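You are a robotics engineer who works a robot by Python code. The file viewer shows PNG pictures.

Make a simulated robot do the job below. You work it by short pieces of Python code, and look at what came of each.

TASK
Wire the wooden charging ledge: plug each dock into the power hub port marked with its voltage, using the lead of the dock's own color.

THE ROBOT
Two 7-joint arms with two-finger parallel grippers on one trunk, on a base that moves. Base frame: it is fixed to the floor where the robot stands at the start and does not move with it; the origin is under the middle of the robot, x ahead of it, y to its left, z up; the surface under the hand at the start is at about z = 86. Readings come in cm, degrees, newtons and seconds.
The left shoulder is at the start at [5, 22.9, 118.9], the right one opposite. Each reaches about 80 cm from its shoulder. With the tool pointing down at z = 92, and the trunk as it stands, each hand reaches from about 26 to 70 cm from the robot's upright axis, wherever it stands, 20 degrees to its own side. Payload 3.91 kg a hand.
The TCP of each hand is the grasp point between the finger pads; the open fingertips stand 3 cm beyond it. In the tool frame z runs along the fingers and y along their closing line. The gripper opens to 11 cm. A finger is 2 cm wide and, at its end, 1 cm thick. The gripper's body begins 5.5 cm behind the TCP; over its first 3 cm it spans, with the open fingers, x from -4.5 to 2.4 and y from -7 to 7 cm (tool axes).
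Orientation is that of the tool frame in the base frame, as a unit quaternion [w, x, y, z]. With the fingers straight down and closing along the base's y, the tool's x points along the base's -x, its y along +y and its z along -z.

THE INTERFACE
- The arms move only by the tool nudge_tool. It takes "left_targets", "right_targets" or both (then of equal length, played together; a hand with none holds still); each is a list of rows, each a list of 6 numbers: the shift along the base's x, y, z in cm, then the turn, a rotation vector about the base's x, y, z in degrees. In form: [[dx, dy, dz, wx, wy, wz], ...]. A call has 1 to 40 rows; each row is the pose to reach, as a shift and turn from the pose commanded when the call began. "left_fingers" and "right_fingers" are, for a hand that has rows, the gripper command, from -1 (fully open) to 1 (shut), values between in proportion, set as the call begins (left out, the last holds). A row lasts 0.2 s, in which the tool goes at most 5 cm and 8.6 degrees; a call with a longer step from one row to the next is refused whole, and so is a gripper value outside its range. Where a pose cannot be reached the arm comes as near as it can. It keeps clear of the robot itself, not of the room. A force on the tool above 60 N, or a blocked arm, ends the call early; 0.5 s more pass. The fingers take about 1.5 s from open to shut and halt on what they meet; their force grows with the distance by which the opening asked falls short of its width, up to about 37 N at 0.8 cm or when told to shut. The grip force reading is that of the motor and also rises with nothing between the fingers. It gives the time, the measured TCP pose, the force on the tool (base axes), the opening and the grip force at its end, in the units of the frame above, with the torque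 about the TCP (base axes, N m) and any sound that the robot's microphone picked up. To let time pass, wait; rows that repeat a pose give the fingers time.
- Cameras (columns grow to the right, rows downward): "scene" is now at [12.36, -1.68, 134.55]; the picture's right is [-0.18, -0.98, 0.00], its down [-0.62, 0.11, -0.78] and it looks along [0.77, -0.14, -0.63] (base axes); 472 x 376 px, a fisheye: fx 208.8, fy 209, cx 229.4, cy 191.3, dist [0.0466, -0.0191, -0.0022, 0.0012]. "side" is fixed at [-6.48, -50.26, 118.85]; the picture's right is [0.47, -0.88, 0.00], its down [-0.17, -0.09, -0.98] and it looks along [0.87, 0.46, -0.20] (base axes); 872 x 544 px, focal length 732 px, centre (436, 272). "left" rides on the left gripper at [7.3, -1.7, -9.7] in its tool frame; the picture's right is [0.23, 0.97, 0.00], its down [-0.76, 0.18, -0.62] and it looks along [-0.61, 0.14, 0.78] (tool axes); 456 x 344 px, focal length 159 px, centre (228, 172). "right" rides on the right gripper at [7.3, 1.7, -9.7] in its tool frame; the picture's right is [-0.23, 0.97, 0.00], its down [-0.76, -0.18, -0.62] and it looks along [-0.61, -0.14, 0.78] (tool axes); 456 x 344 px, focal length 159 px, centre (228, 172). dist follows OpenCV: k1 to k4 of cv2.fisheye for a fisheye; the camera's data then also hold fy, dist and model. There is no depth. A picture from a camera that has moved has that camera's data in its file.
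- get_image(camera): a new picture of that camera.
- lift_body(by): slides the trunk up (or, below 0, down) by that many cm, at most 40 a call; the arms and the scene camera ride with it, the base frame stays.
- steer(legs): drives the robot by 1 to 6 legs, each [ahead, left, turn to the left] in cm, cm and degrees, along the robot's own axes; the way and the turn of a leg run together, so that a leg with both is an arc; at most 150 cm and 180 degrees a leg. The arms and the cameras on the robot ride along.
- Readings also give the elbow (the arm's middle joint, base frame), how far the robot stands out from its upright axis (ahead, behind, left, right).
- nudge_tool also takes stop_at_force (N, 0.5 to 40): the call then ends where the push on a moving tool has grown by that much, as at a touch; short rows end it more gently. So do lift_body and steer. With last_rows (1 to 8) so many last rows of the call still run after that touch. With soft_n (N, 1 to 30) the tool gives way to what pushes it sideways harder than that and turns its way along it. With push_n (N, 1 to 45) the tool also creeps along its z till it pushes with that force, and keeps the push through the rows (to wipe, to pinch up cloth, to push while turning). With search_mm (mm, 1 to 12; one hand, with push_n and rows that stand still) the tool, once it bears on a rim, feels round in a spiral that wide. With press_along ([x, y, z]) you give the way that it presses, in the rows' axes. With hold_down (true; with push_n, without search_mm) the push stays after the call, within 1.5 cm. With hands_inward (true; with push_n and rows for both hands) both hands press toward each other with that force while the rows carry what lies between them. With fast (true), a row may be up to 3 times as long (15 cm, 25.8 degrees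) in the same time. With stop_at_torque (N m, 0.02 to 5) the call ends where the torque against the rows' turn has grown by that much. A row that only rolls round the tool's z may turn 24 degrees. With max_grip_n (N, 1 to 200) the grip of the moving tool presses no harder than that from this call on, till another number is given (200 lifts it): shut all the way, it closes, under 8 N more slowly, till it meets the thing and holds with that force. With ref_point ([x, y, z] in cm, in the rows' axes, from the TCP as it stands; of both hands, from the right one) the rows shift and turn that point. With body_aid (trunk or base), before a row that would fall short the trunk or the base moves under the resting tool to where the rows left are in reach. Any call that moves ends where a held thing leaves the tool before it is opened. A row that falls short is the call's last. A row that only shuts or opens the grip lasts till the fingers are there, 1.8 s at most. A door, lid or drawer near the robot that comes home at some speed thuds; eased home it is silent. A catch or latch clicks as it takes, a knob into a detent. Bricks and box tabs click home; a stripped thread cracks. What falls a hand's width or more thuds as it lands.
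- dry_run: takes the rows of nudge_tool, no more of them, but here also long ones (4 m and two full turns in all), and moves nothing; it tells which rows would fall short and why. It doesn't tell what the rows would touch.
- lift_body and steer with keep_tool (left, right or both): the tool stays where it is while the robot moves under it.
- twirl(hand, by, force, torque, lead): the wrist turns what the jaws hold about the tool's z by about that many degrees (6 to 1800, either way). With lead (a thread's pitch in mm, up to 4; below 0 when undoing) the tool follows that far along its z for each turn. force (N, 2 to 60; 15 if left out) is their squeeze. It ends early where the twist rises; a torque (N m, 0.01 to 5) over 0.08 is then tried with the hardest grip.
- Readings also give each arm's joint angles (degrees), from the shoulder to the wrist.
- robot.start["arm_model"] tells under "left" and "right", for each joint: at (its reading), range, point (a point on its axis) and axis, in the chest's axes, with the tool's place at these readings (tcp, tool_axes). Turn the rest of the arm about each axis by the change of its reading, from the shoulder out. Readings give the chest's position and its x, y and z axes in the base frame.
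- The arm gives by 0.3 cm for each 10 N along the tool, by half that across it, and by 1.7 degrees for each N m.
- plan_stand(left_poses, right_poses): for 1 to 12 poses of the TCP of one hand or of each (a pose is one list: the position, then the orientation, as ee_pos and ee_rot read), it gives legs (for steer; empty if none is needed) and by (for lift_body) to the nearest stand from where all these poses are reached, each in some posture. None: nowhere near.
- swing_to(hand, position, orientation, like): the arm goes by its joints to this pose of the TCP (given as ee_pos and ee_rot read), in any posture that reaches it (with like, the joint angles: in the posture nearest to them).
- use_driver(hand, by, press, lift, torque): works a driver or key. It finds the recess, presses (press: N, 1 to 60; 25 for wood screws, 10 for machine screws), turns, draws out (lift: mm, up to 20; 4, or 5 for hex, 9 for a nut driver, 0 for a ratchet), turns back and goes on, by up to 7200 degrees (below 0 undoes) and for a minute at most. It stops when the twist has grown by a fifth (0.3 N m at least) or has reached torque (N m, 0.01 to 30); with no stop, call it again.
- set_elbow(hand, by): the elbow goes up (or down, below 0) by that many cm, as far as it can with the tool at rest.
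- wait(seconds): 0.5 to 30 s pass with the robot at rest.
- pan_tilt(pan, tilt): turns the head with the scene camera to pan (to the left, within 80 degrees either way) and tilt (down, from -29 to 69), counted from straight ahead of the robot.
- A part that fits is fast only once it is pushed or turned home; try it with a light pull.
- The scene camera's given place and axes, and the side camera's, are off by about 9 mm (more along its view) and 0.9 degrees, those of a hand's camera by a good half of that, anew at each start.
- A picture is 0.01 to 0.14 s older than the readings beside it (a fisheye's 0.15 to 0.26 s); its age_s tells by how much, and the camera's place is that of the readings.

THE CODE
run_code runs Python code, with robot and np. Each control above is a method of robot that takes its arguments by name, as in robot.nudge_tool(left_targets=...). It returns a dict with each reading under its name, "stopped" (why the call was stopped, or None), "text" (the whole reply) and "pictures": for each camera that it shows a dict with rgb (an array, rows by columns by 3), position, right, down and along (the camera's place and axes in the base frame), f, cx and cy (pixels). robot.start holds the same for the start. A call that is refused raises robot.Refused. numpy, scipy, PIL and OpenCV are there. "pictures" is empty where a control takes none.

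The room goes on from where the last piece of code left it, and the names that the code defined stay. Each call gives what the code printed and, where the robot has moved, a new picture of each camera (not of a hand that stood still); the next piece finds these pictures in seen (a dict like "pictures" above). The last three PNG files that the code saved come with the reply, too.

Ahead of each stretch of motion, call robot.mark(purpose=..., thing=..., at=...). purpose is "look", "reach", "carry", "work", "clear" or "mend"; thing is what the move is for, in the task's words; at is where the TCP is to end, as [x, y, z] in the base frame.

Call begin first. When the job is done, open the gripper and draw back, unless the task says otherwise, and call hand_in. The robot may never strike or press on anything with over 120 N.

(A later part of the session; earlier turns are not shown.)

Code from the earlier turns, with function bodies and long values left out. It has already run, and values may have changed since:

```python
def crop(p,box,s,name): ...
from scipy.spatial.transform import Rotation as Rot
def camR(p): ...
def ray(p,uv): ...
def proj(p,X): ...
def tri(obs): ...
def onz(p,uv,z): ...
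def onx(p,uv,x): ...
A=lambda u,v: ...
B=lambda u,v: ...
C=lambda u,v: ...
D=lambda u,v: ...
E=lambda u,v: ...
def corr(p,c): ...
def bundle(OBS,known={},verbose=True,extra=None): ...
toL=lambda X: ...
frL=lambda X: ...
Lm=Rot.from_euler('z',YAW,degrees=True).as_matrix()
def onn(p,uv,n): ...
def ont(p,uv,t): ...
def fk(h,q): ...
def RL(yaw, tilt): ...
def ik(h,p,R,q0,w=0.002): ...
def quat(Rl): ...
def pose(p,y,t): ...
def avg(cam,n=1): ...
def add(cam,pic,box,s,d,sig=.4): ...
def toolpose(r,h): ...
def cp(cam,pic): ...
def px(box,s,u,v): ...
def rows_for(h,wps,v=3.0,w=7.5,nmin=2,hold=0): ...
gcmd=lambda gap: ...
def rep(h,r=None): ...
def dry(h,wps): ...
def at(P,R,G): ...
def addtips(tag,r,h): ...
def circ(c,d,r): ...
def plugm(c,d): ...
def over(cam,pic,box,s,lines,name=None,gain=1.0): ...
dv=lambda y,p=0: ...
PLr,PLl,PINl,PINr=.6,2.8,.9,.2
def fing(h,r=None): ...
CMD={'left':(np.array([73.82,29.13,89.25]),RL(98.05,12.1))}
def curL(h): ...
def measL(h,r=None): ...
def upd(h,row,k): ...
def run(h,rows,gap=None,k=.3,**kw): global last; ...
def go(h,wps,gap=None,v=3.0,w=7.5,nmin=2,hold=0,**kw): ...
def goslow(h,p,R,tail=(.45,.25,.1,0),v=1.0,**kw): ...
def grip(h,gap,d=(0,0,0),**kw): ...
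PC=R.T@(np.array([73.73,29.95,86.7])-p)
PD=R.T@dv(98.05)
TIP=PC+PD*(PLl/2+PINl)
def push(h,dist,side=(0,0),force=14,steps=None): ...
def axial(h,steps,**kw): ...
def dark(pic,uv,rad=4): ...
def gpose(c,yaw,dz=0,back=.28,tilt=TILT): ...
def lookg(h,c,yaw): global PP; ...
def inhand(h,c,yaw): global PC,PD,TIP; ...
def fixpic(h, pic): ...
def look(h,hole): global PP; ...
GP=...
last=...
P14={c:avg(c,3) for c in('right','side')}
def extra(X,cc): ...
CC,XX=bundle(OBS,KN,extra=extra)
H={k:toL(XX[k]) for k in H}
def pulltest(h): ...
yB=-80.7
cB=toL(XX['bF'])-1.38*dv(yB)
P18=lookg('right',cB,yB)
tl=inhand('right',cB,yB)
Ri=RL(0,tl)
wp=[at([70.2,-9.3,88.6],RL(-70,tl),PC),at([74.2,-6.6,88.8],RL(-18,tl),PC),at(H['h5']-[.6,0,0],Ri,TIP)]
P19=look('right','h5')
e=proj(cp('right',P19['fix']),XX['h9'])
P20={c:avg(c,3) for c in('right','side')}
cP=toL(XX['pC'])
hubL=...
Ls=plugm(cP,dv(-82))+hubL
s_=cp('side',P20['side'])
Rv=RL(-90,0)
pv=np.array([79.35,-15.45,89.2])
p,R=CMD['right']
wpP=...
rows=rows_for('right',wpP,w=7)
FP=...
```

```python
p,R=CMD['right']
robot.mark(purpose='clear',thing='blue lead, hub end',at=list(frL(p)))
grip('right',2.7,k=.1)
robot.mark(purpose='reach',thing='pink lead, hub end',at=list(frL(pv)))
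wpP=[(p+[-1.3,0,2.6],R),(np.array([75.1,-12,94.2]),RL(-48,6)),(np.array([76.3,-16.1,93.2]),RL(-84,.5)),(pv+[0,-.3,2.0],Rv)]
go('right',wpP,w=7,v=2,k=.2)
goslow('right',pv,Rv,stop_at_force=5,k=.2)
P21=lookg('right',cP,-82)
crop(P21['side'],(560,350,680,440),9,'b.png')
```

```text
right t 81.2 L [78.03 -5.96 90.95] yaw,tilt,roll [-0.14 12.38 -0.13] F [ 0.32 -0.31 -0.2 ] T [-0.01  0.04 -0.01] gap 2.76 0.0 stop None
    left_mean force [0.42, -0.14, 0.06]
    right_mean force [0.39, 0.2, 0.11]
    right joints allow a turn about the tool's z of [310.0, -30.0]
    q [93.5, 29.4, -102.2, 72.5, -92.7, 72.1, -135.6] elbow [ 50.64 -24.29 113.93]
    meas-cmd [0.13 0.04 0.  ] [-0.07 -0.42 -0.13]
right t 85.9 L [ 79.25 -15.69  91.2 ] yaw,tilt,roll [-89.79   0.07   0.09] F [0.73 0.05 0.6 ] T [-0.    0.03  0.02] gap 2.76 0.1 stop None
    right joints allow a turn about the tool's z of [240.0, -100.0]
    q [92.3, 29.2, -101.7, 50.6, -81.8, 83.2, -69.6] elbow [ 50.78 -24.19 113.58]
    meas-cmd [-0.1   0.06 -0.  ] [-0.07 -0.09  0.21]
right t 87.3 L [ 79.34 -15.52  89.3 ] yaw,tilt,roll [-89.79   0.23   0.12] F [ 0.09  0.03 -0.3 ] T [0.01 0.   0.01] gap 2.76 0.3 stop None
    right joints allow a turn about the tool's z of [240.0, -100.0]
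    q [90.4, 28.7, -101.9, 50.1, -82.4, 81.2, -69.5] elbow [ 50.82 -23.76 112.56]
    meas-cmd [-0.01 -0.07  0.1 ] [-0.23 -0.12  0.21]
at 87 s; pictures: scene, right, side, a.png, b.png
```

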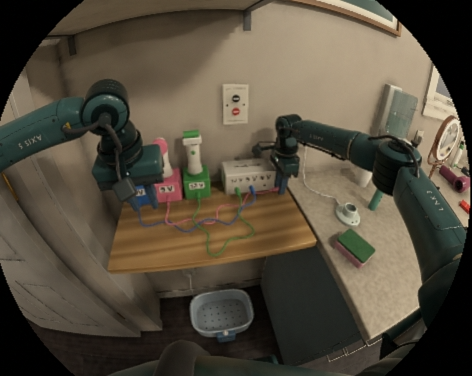

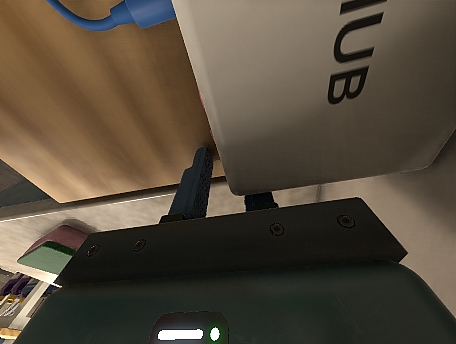

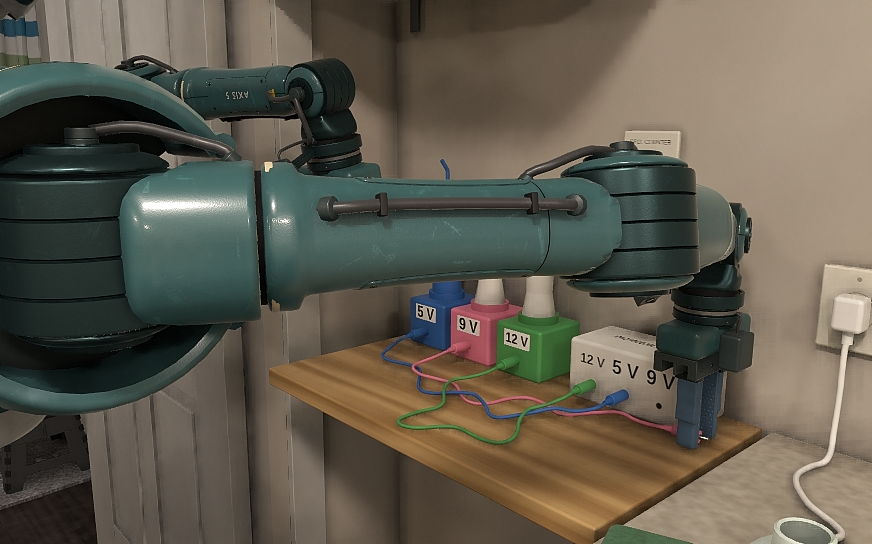

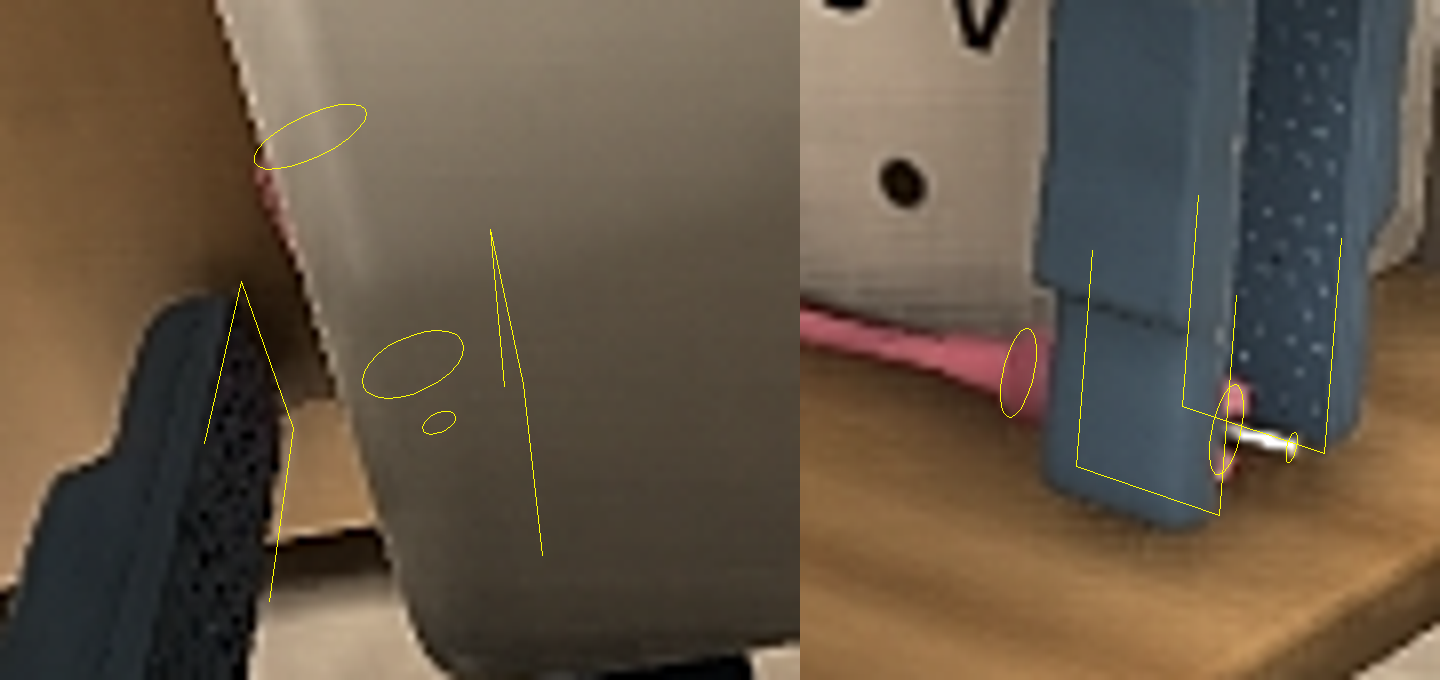

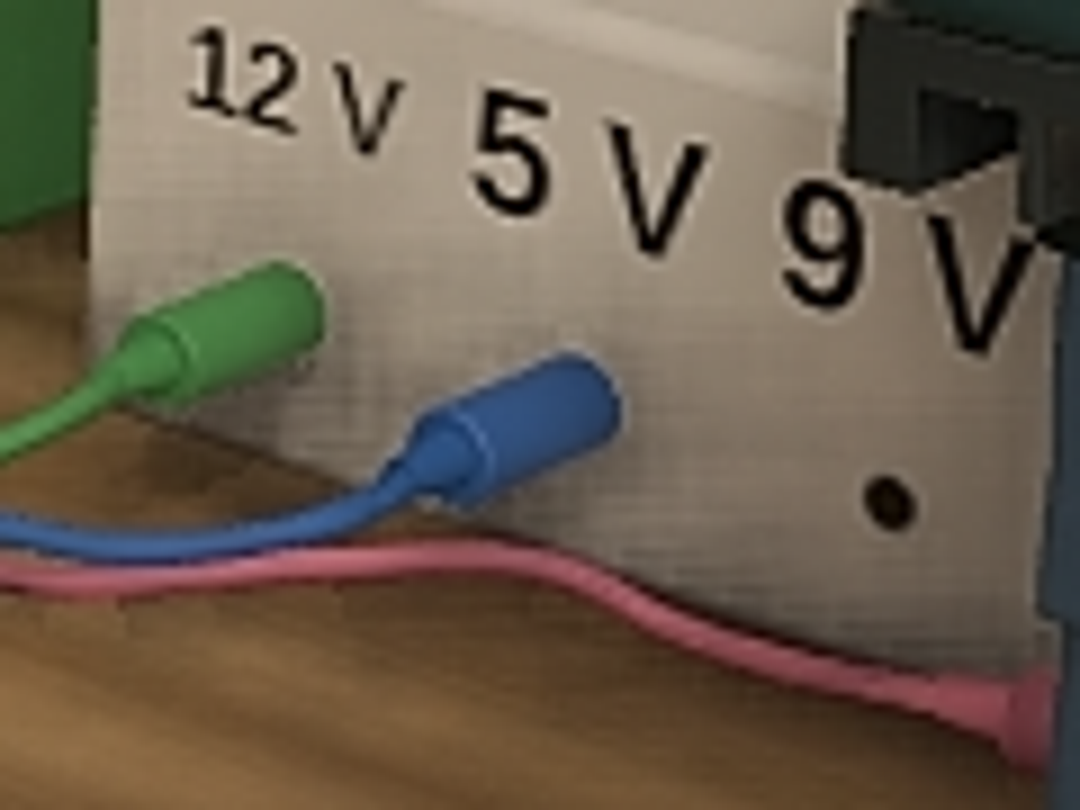

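```python
grip('right',0,(-.1,0,0),k=.1)
assert .9<last['right_finger_gap']<1.4
p,R=CMD['right']
robot.mark(purpose='carry',thing='pink lead, clear of the hub',at=list(frL(p+[-3.6,.6,0])))
go('right',[(p+[-1.8,0,.2],R),(p+[-3.6,.6,0],R)],v=.9,k=.2)
p,R=CMD['right']
cP2=np.array([p[0],-14.37+.6,86.72])
robot.mark(purpose='reach',thing='pink lead, rear of its hub plug',at=list(frL(gpose(cP2,-90,tilt=9)[0])))
grip('right',2.6,k=.1)
P22=lookg('right',cP2,-90)
```

```text
right t 88.3 L [ 79.22 -15.49  89.21] yaw,tilt,roll [-89.79   0.23   0.12] F [-0.2  -0.92  0.6 ] T [ 0.    0.   -0.01] gap 1.15 37.1 stop None
    right joints allow a turn about the tool's z of [240.0, -100.0]
    q [90.5, 28.9, -101.9, 50.6, -82.4, 81.1, -69.2] elbow [ 50.91 -24.05 112.44]
    meas-cmd [-0.03 -0.03 -0.01] [-0.18 -0.1   0.17]
right t 89.7 L [ 75.7  -14.84  89.26] yaw,tilt,roll [-89.79   0.23   0.12] F [-0.38 -0.14  0.2 ] T [ 0.05 -0.04  0.  ] gap 1.14 37.2 stop None
    right joints allow a turn about the tool's z of [230.0, -110.0]
    q [91.9, 36.2, -102.6, 66.6, -84.2, 80.0, -60.6] elbow [ 48.62 -27.6  113.37]
    meas-cmd [0.06 0.02 0.04] [-0.16 -0.09  0.15]
right t 90.6 L [ 75.72 -14.85  89.26] yaw,tilt,roll [-89.95  -0.04  -0.25] F [-0.7   0.17 -0.5 ] T [ 0.02 -0.02  0.02] gap 2.64 0.0 stop None
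    left_mean force [0.18, -0.09, 0.11]
    right_mean force [0.27, -0.35, 0.06]
    right joints allow a turn about the tool's z of [230.0, -110.0]
    q [91.8, 35.9, -102.5, 65.8, -83.8, 80.5, -61.1] elbow [ 48.93 -27.78 113.06]
    meas-cmd [0.07 0.02 0.03] [ 0.13  0.31 -0.04]
at 91 s; pictures: scene, right, side, a.png
```

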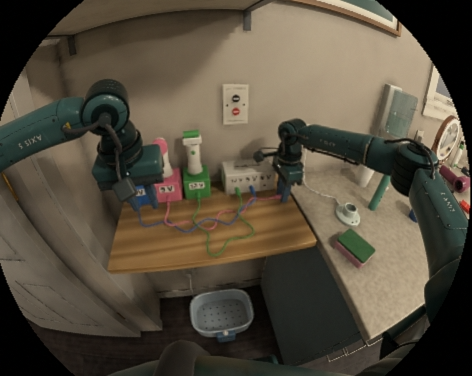

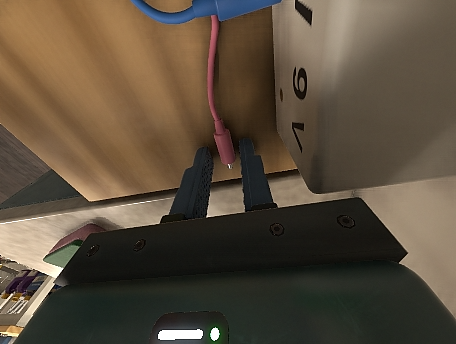

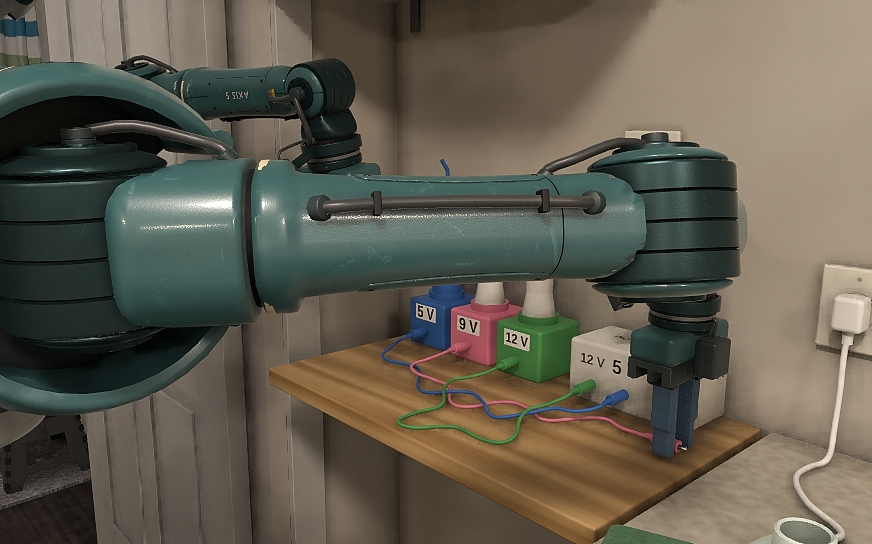

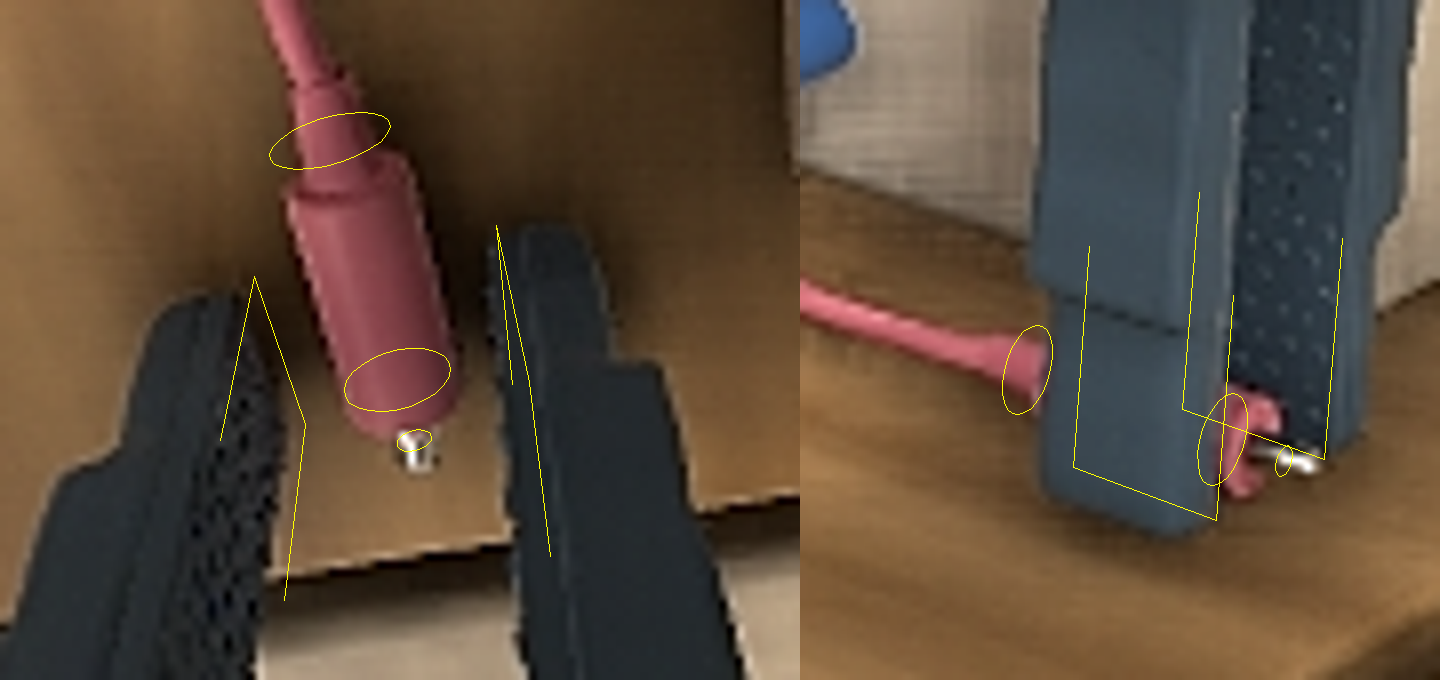

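```python
s_=cp('side',P22['side']);r_=cp('right',fixpic('right',P22['right']))
u,v=proj(s_,frL(cP2)).astype(int)
rear=toL(onz(r_,px((178,110),8,345,177),86.72));tip=toL(onz(r_,px((178,110),8,421,471),86.72));Fs=toL(onz(s_,px((u-40,v-50),8,1253-800,450),86.72))
print(rear,tip,Fs);yP=np.degrees(np.arctan2(*(tip-rear)[1::-1]));print(yP)
cP2=(rear+1.4*dv(yP)+Fs-1.4*dv(yP))/2;print(cP2)
assert abs(yP+91)<5 and abs(cP2[1]+14.2)<.3 and abs(cP2[0]-75.7)<.3
go('right',[gpose(cP2,yP,-.06,tilt=9)],w=4,k=.2)
grip('right',0,k=.1)
assert 1.0<last['right_finger_gap']<1.35
tl=inhand('right',cP2,yP)
Ri=RL(0,tl)
wp=[at([75.4,-13.8,88.5],RL(-80,tl),PC),at([75.8,-11.2,88.7],RL(-20,tl),PC),at(H['h9']+[.06-.6,0,0],Ri,TIP)]
robot.mark(purpose='carry',thing='pink lead to the 9 V port',at=list(frL(wp[-1][0])))
go('right',wp,w=7,v=2.3,k=.2)
R23=last;P23=look('right','h9')
```

```text
[ 75.82 -12.83  86.72] [ 75.75 -16.58  86.72] [ 75.67 -15.59  86.72]
-91.10165104967356
[ 75.74 -14.21  86.72]
right t 91.7 L [ 75.92 -13.52  89.17] yaw,tilt,roll [-91.25   8.91   0.02] F [0.5  0.08 0.  ] T [-0.01 -0.    0.01] gap 2.64 0.0 stop None
    right joints allow a turn about the tool's z of [220.0, -110.0]
    q [93.4, 31.1, -105.9, 66.1, -88.8, 83.3, -54.0] elbow [ 50.01 -25.02 113.82]
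    meas-cmd [ 0.17  0.   -0.08] [ 0.09 -0.02 -0.15]
right t 92.2 L [ 75.91 -13.52  89.15] yaw,tilt,roll [-91.25   8.91   0.02] F [-0.2   0.25  0.1 ] T [ 0.    0.   -0.02] gap 1.16 37.3 stop None
    left_mean force [-0.29, 0.21, -0.06]
    right_mean force [0.48, -0.24, -0.03]
    right joints allow a turn about the tool's z of [220.0, -110.0]
    q [93.4, 31.1, -105.9, 66.1, -88.8, 83.3, -54.0] elbow [ 50.01 -25.02 113.82]
    meas-cmd [ 0.12 -0.   -0.08] [ 0.07 -0.02 -0.12]
[-0.29  0.    2.58] [-0.99  0.    0.16] [-2.51  0.    2.93]
right t 95.7 L [ 76.57 -10.42  91.03] yaw,tilt,roll [-0.21  9.02 -0.26] F [-0.44  0.05  0.3 ] T [-0.03 -0.01 -0.03] gap 1.16 37.4 stop None
    right joints allow a turn about the tool's z of [310.0, -30.0]
    q [94.3, 35.3, -102.8, 74.5, -89.8, 74.2, -140.3] elbow [ 48.78 -27.25 114.2 ]
    meas-cmd [-0.08  0.12  0.12] [-0.25 -0.05 -0.25]
side box 608 376
at 96 s; pictures: scene, right, side, a.png
```

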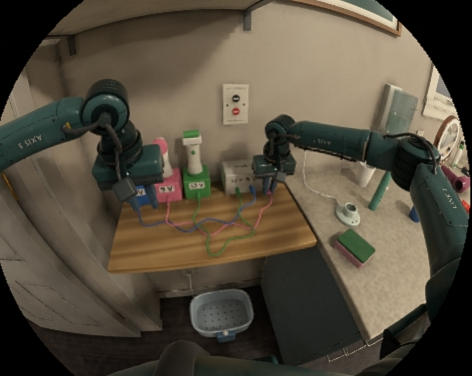

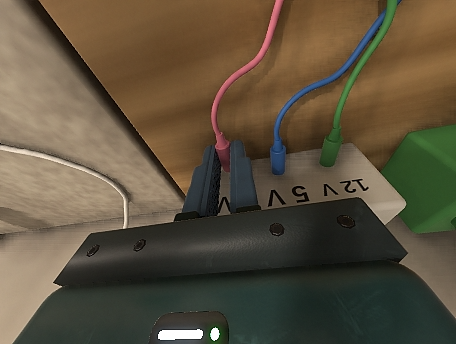

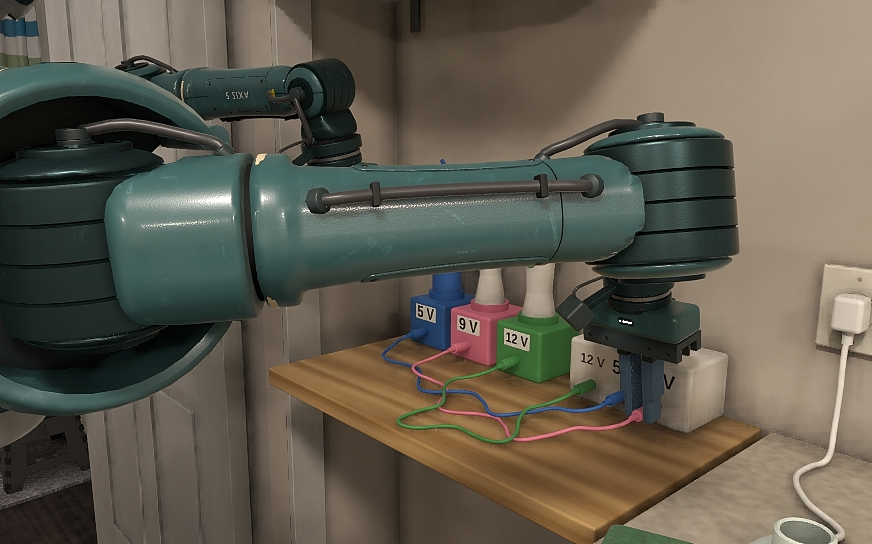

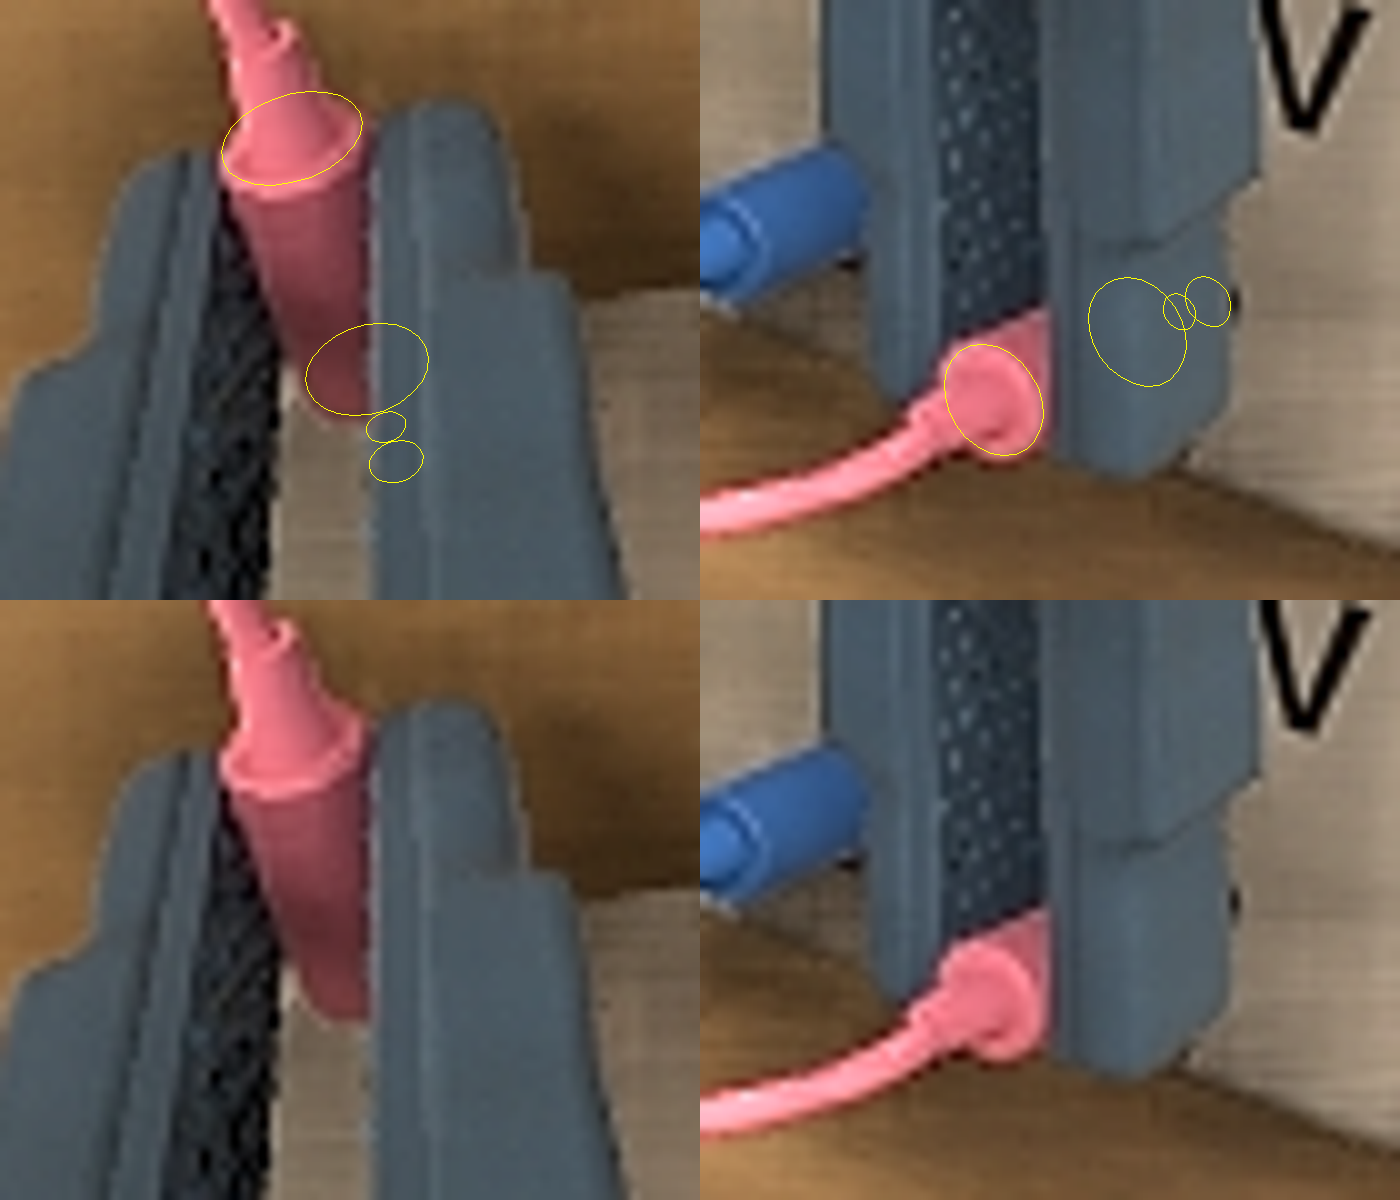

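```python
robot.mark(purpose='work',thing='pink lead into the 9 V port',at=list(frL(CMD['right'][0]+[1.55,0,0])))
push('right',2.0,(0,.02),force=20)
p,R=measL('right');print('front face',p+R@(PC+PD*PLl/2),H['h9'])
if 'snap' in str(last.get('heard')): print(pulltest('right'))
```

```text
right t 98.2 L [ 78.24 -10.57  91.  ] yaw,tilt,roll [-0.08  8.32 -0.28] F [-10.36   0.7    0.3 ] T [0.02 0.23 0.01] gap 1.16 36.7 stop None
    right joints allow a turn about the tool's z of [320.0, -20.0]
    heard snap
    q [93.4, 31.9, -102.2, 67.5, -88.5, 75.0, -144.2] elbow [ 50.04 -25.84 113.64]
    meas-cmd [-0.39 -0.05  0.05] [-0.22  0.66 -0.07]
, tilt: [-10.1, 38.8]
heard: snap
front face [ 80.3  -10.58  88.47] [ 80.13 -10.54  88.41]
right t 99.1 L [ 78.19 -10.57  90.96] yaw,tilt,roll [-0.32  9.13 -0.23] F [ 5.48  1.04 -0.8 ] T [-0.01 -0.1   0.  ] gap 1.16 36.5 stop None
    right joints allow a turn about the tool's z of [310.0, -20.0]
    q [93.6, 32.9, -102.2, 69.4, -89.3, 74.1, -143.0] elbow [ 49.73 -26.11 114.  ]
    meas-cmd [ 0.15 -0.06  0.01] [-0.18 -0.15 -0.31]
, tilt: [-10.1, 38.8]
front face [ 80.29 -10.6   88.46]
True
at 99 s; pictures: scene, right, side
```

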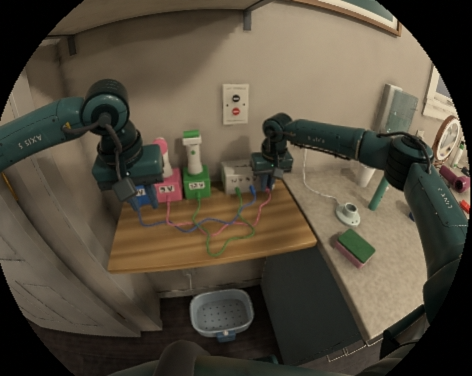

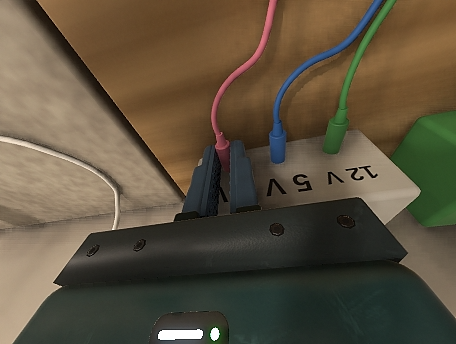

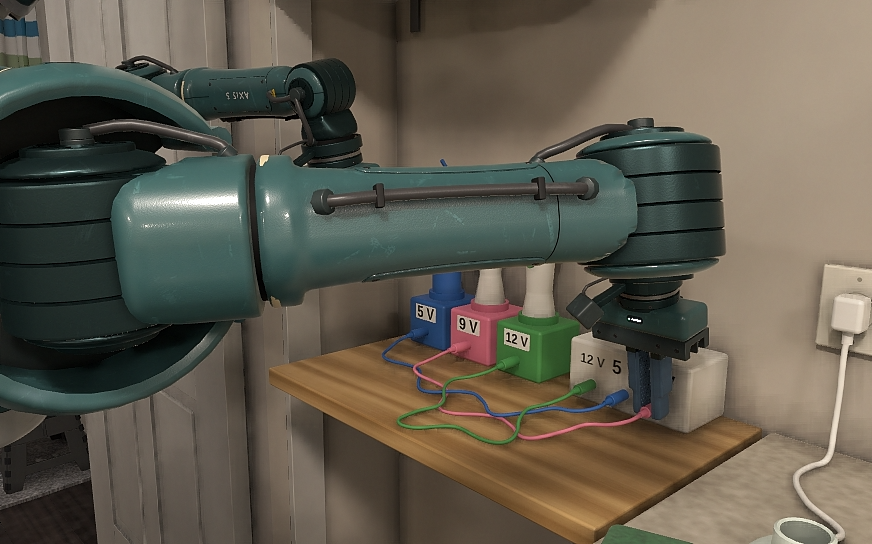

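```python
p,R=CMD['right']
robot.mark(purpose='clear',thing='pink lead, hub end',at=list(frL([62,-11,106])))
grip('right',3.2,k=.1)
go('right',[(p+[-1.2,0,2.8],R),(np.array([62,-11,106]),R)],k=.2)
PF={c:avg(c,2) for c in('side','right','left')}
Ls=[]
for k in H: Ls+=plugm(H[k]-[1.4,0,0],[1,0,0])[:2]
over('side',PF['side'],(395,295,545,395),8,Ls,'a.png');over('side',PF['side'],(555,340,705,440),8,Ls,'b.png')
crop(PF['right'],(150,60,456,230),4,'c.png')
```

```text
right t 100.3 L [ 78.12 -10.52  90.92] yaw,tilt,roll [-0.1   9.36 -0.21] F [0.24 0.51 0.2 ] T [-0.01  0.02 -0.01] gap 3.25 0.0 stop None
    left_mean force [-0.24, 0.02, 0.25]
    right_mean force [0.62, -0.07, 0.33]
    right joints allow a turn about the tool's z of [310.0, -20.0]
    q [93.5, 32.9, -102.2, 69.6, -89.4, 74.0, -143.0] elbow [ 49.51 -25.87 114.18]
    meas-cmd [ 0.07 -0.   -0.03] [-0.15 -0.38 -0.08]
right t 102.6 L [ 62.   -10.91 106.06] yaw,tilt,roll [-0.23  8.98 -0.03] F [ 0.2  -0.25  0.4 ] T [-0.02 -0.01  0.  ] gap 3.25 0.0 stop None
    right joints allow a turn about the tool's z of [300.0, -40.0]
    q [113.3, 53.7, -95.9, 110.0, -80.1, 92.6, -123.9] elbow [ 40.99 -34.6  120.21]
    meas-cmd [0.   0.09 0.06] [ 0.02  0.   -0.18]
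at 103 s; pictures: scene, right, side, a.png, b.png, c.png
```

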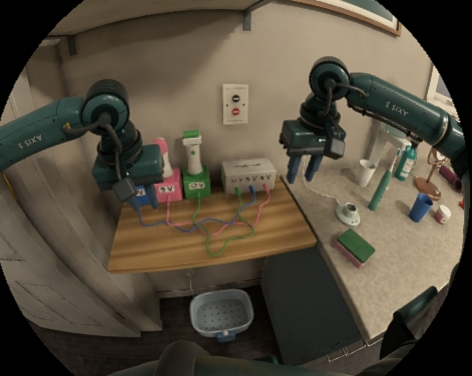

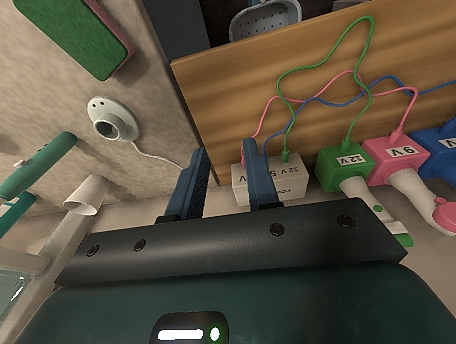

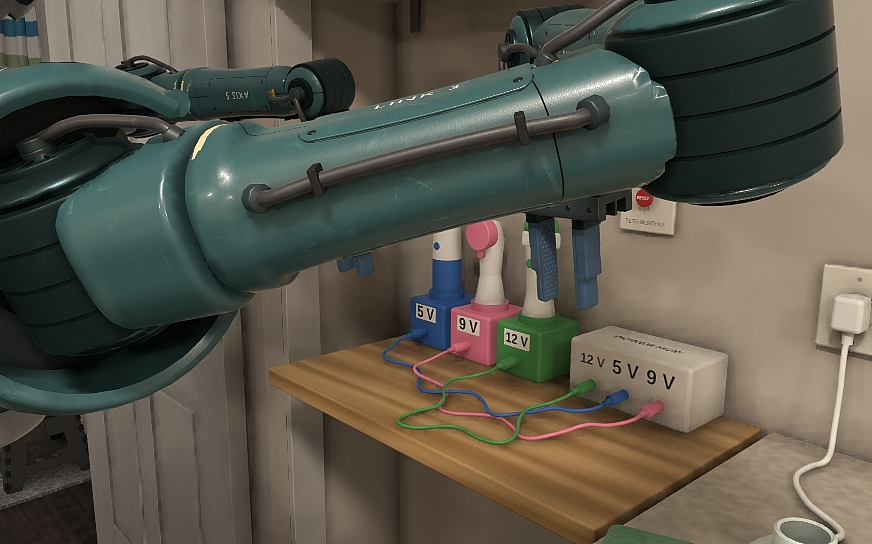

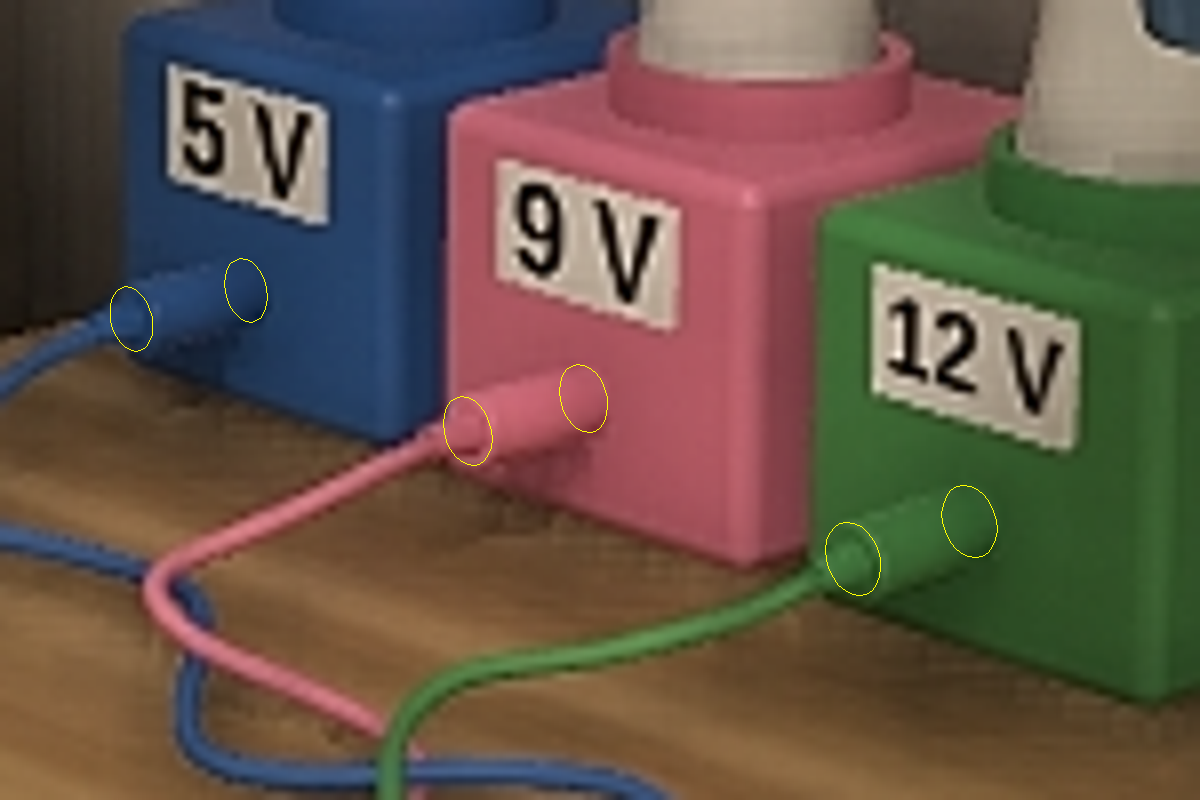

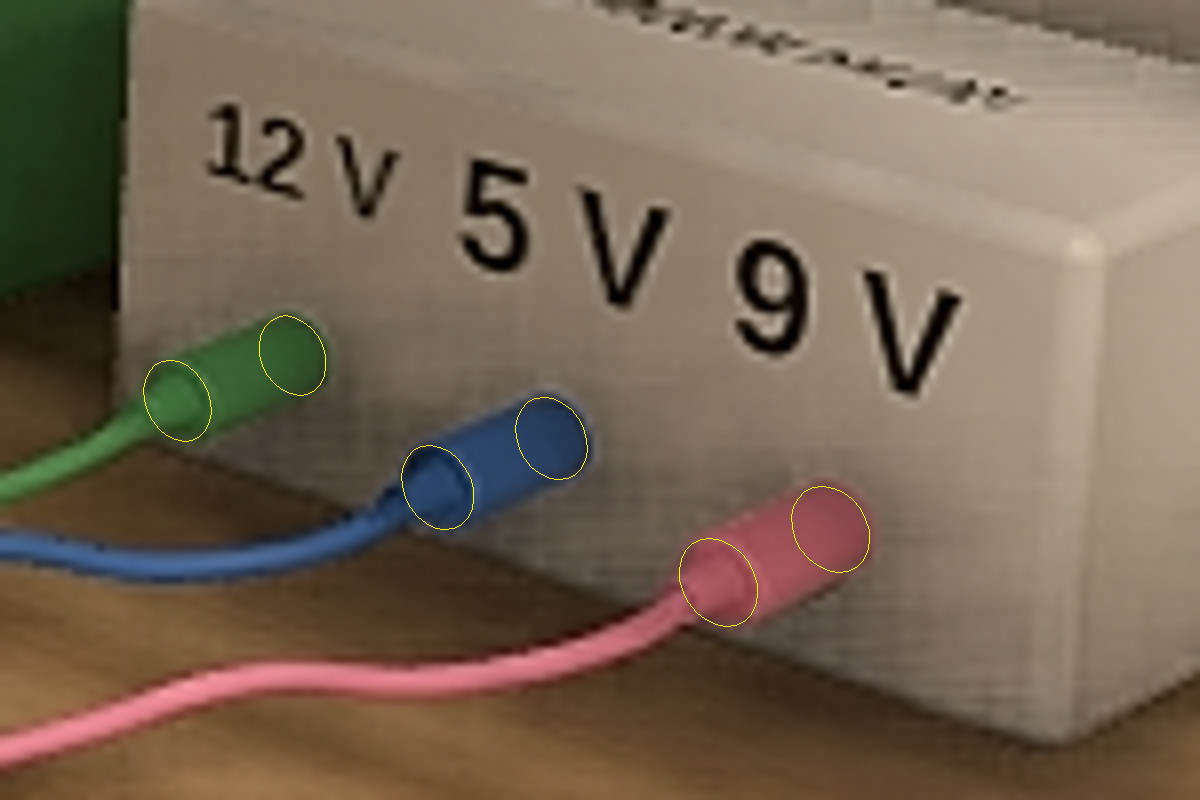

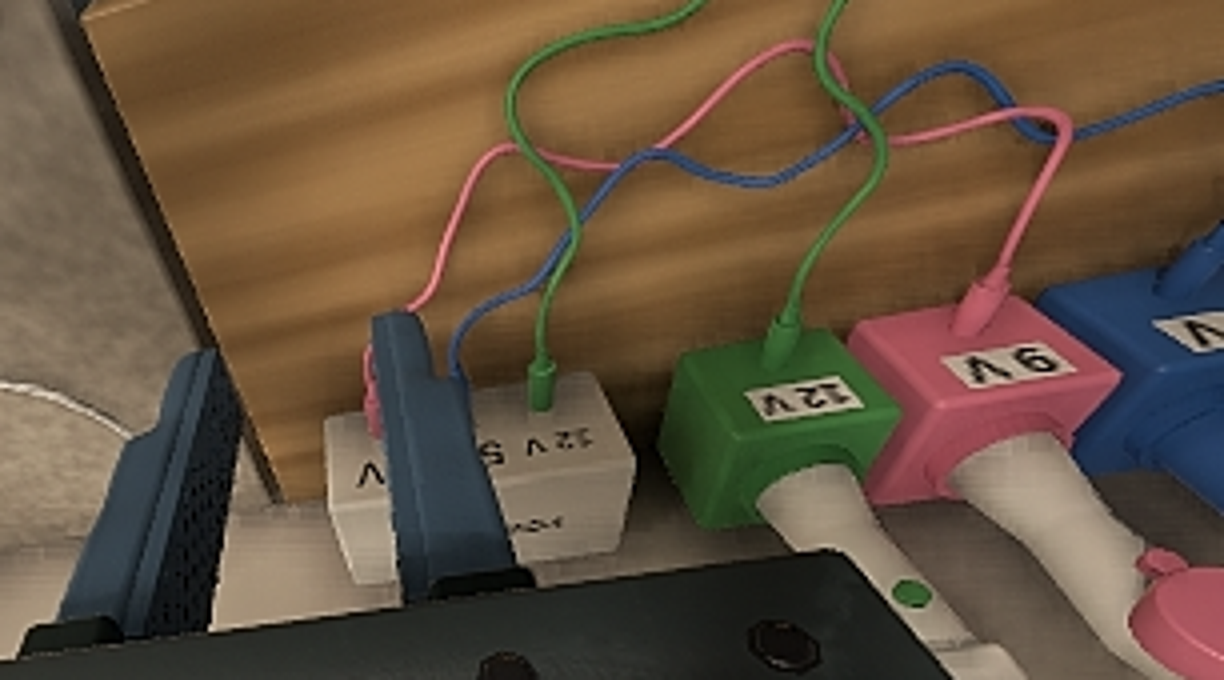

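Request:
hand_in()

```text
Handed in.
```

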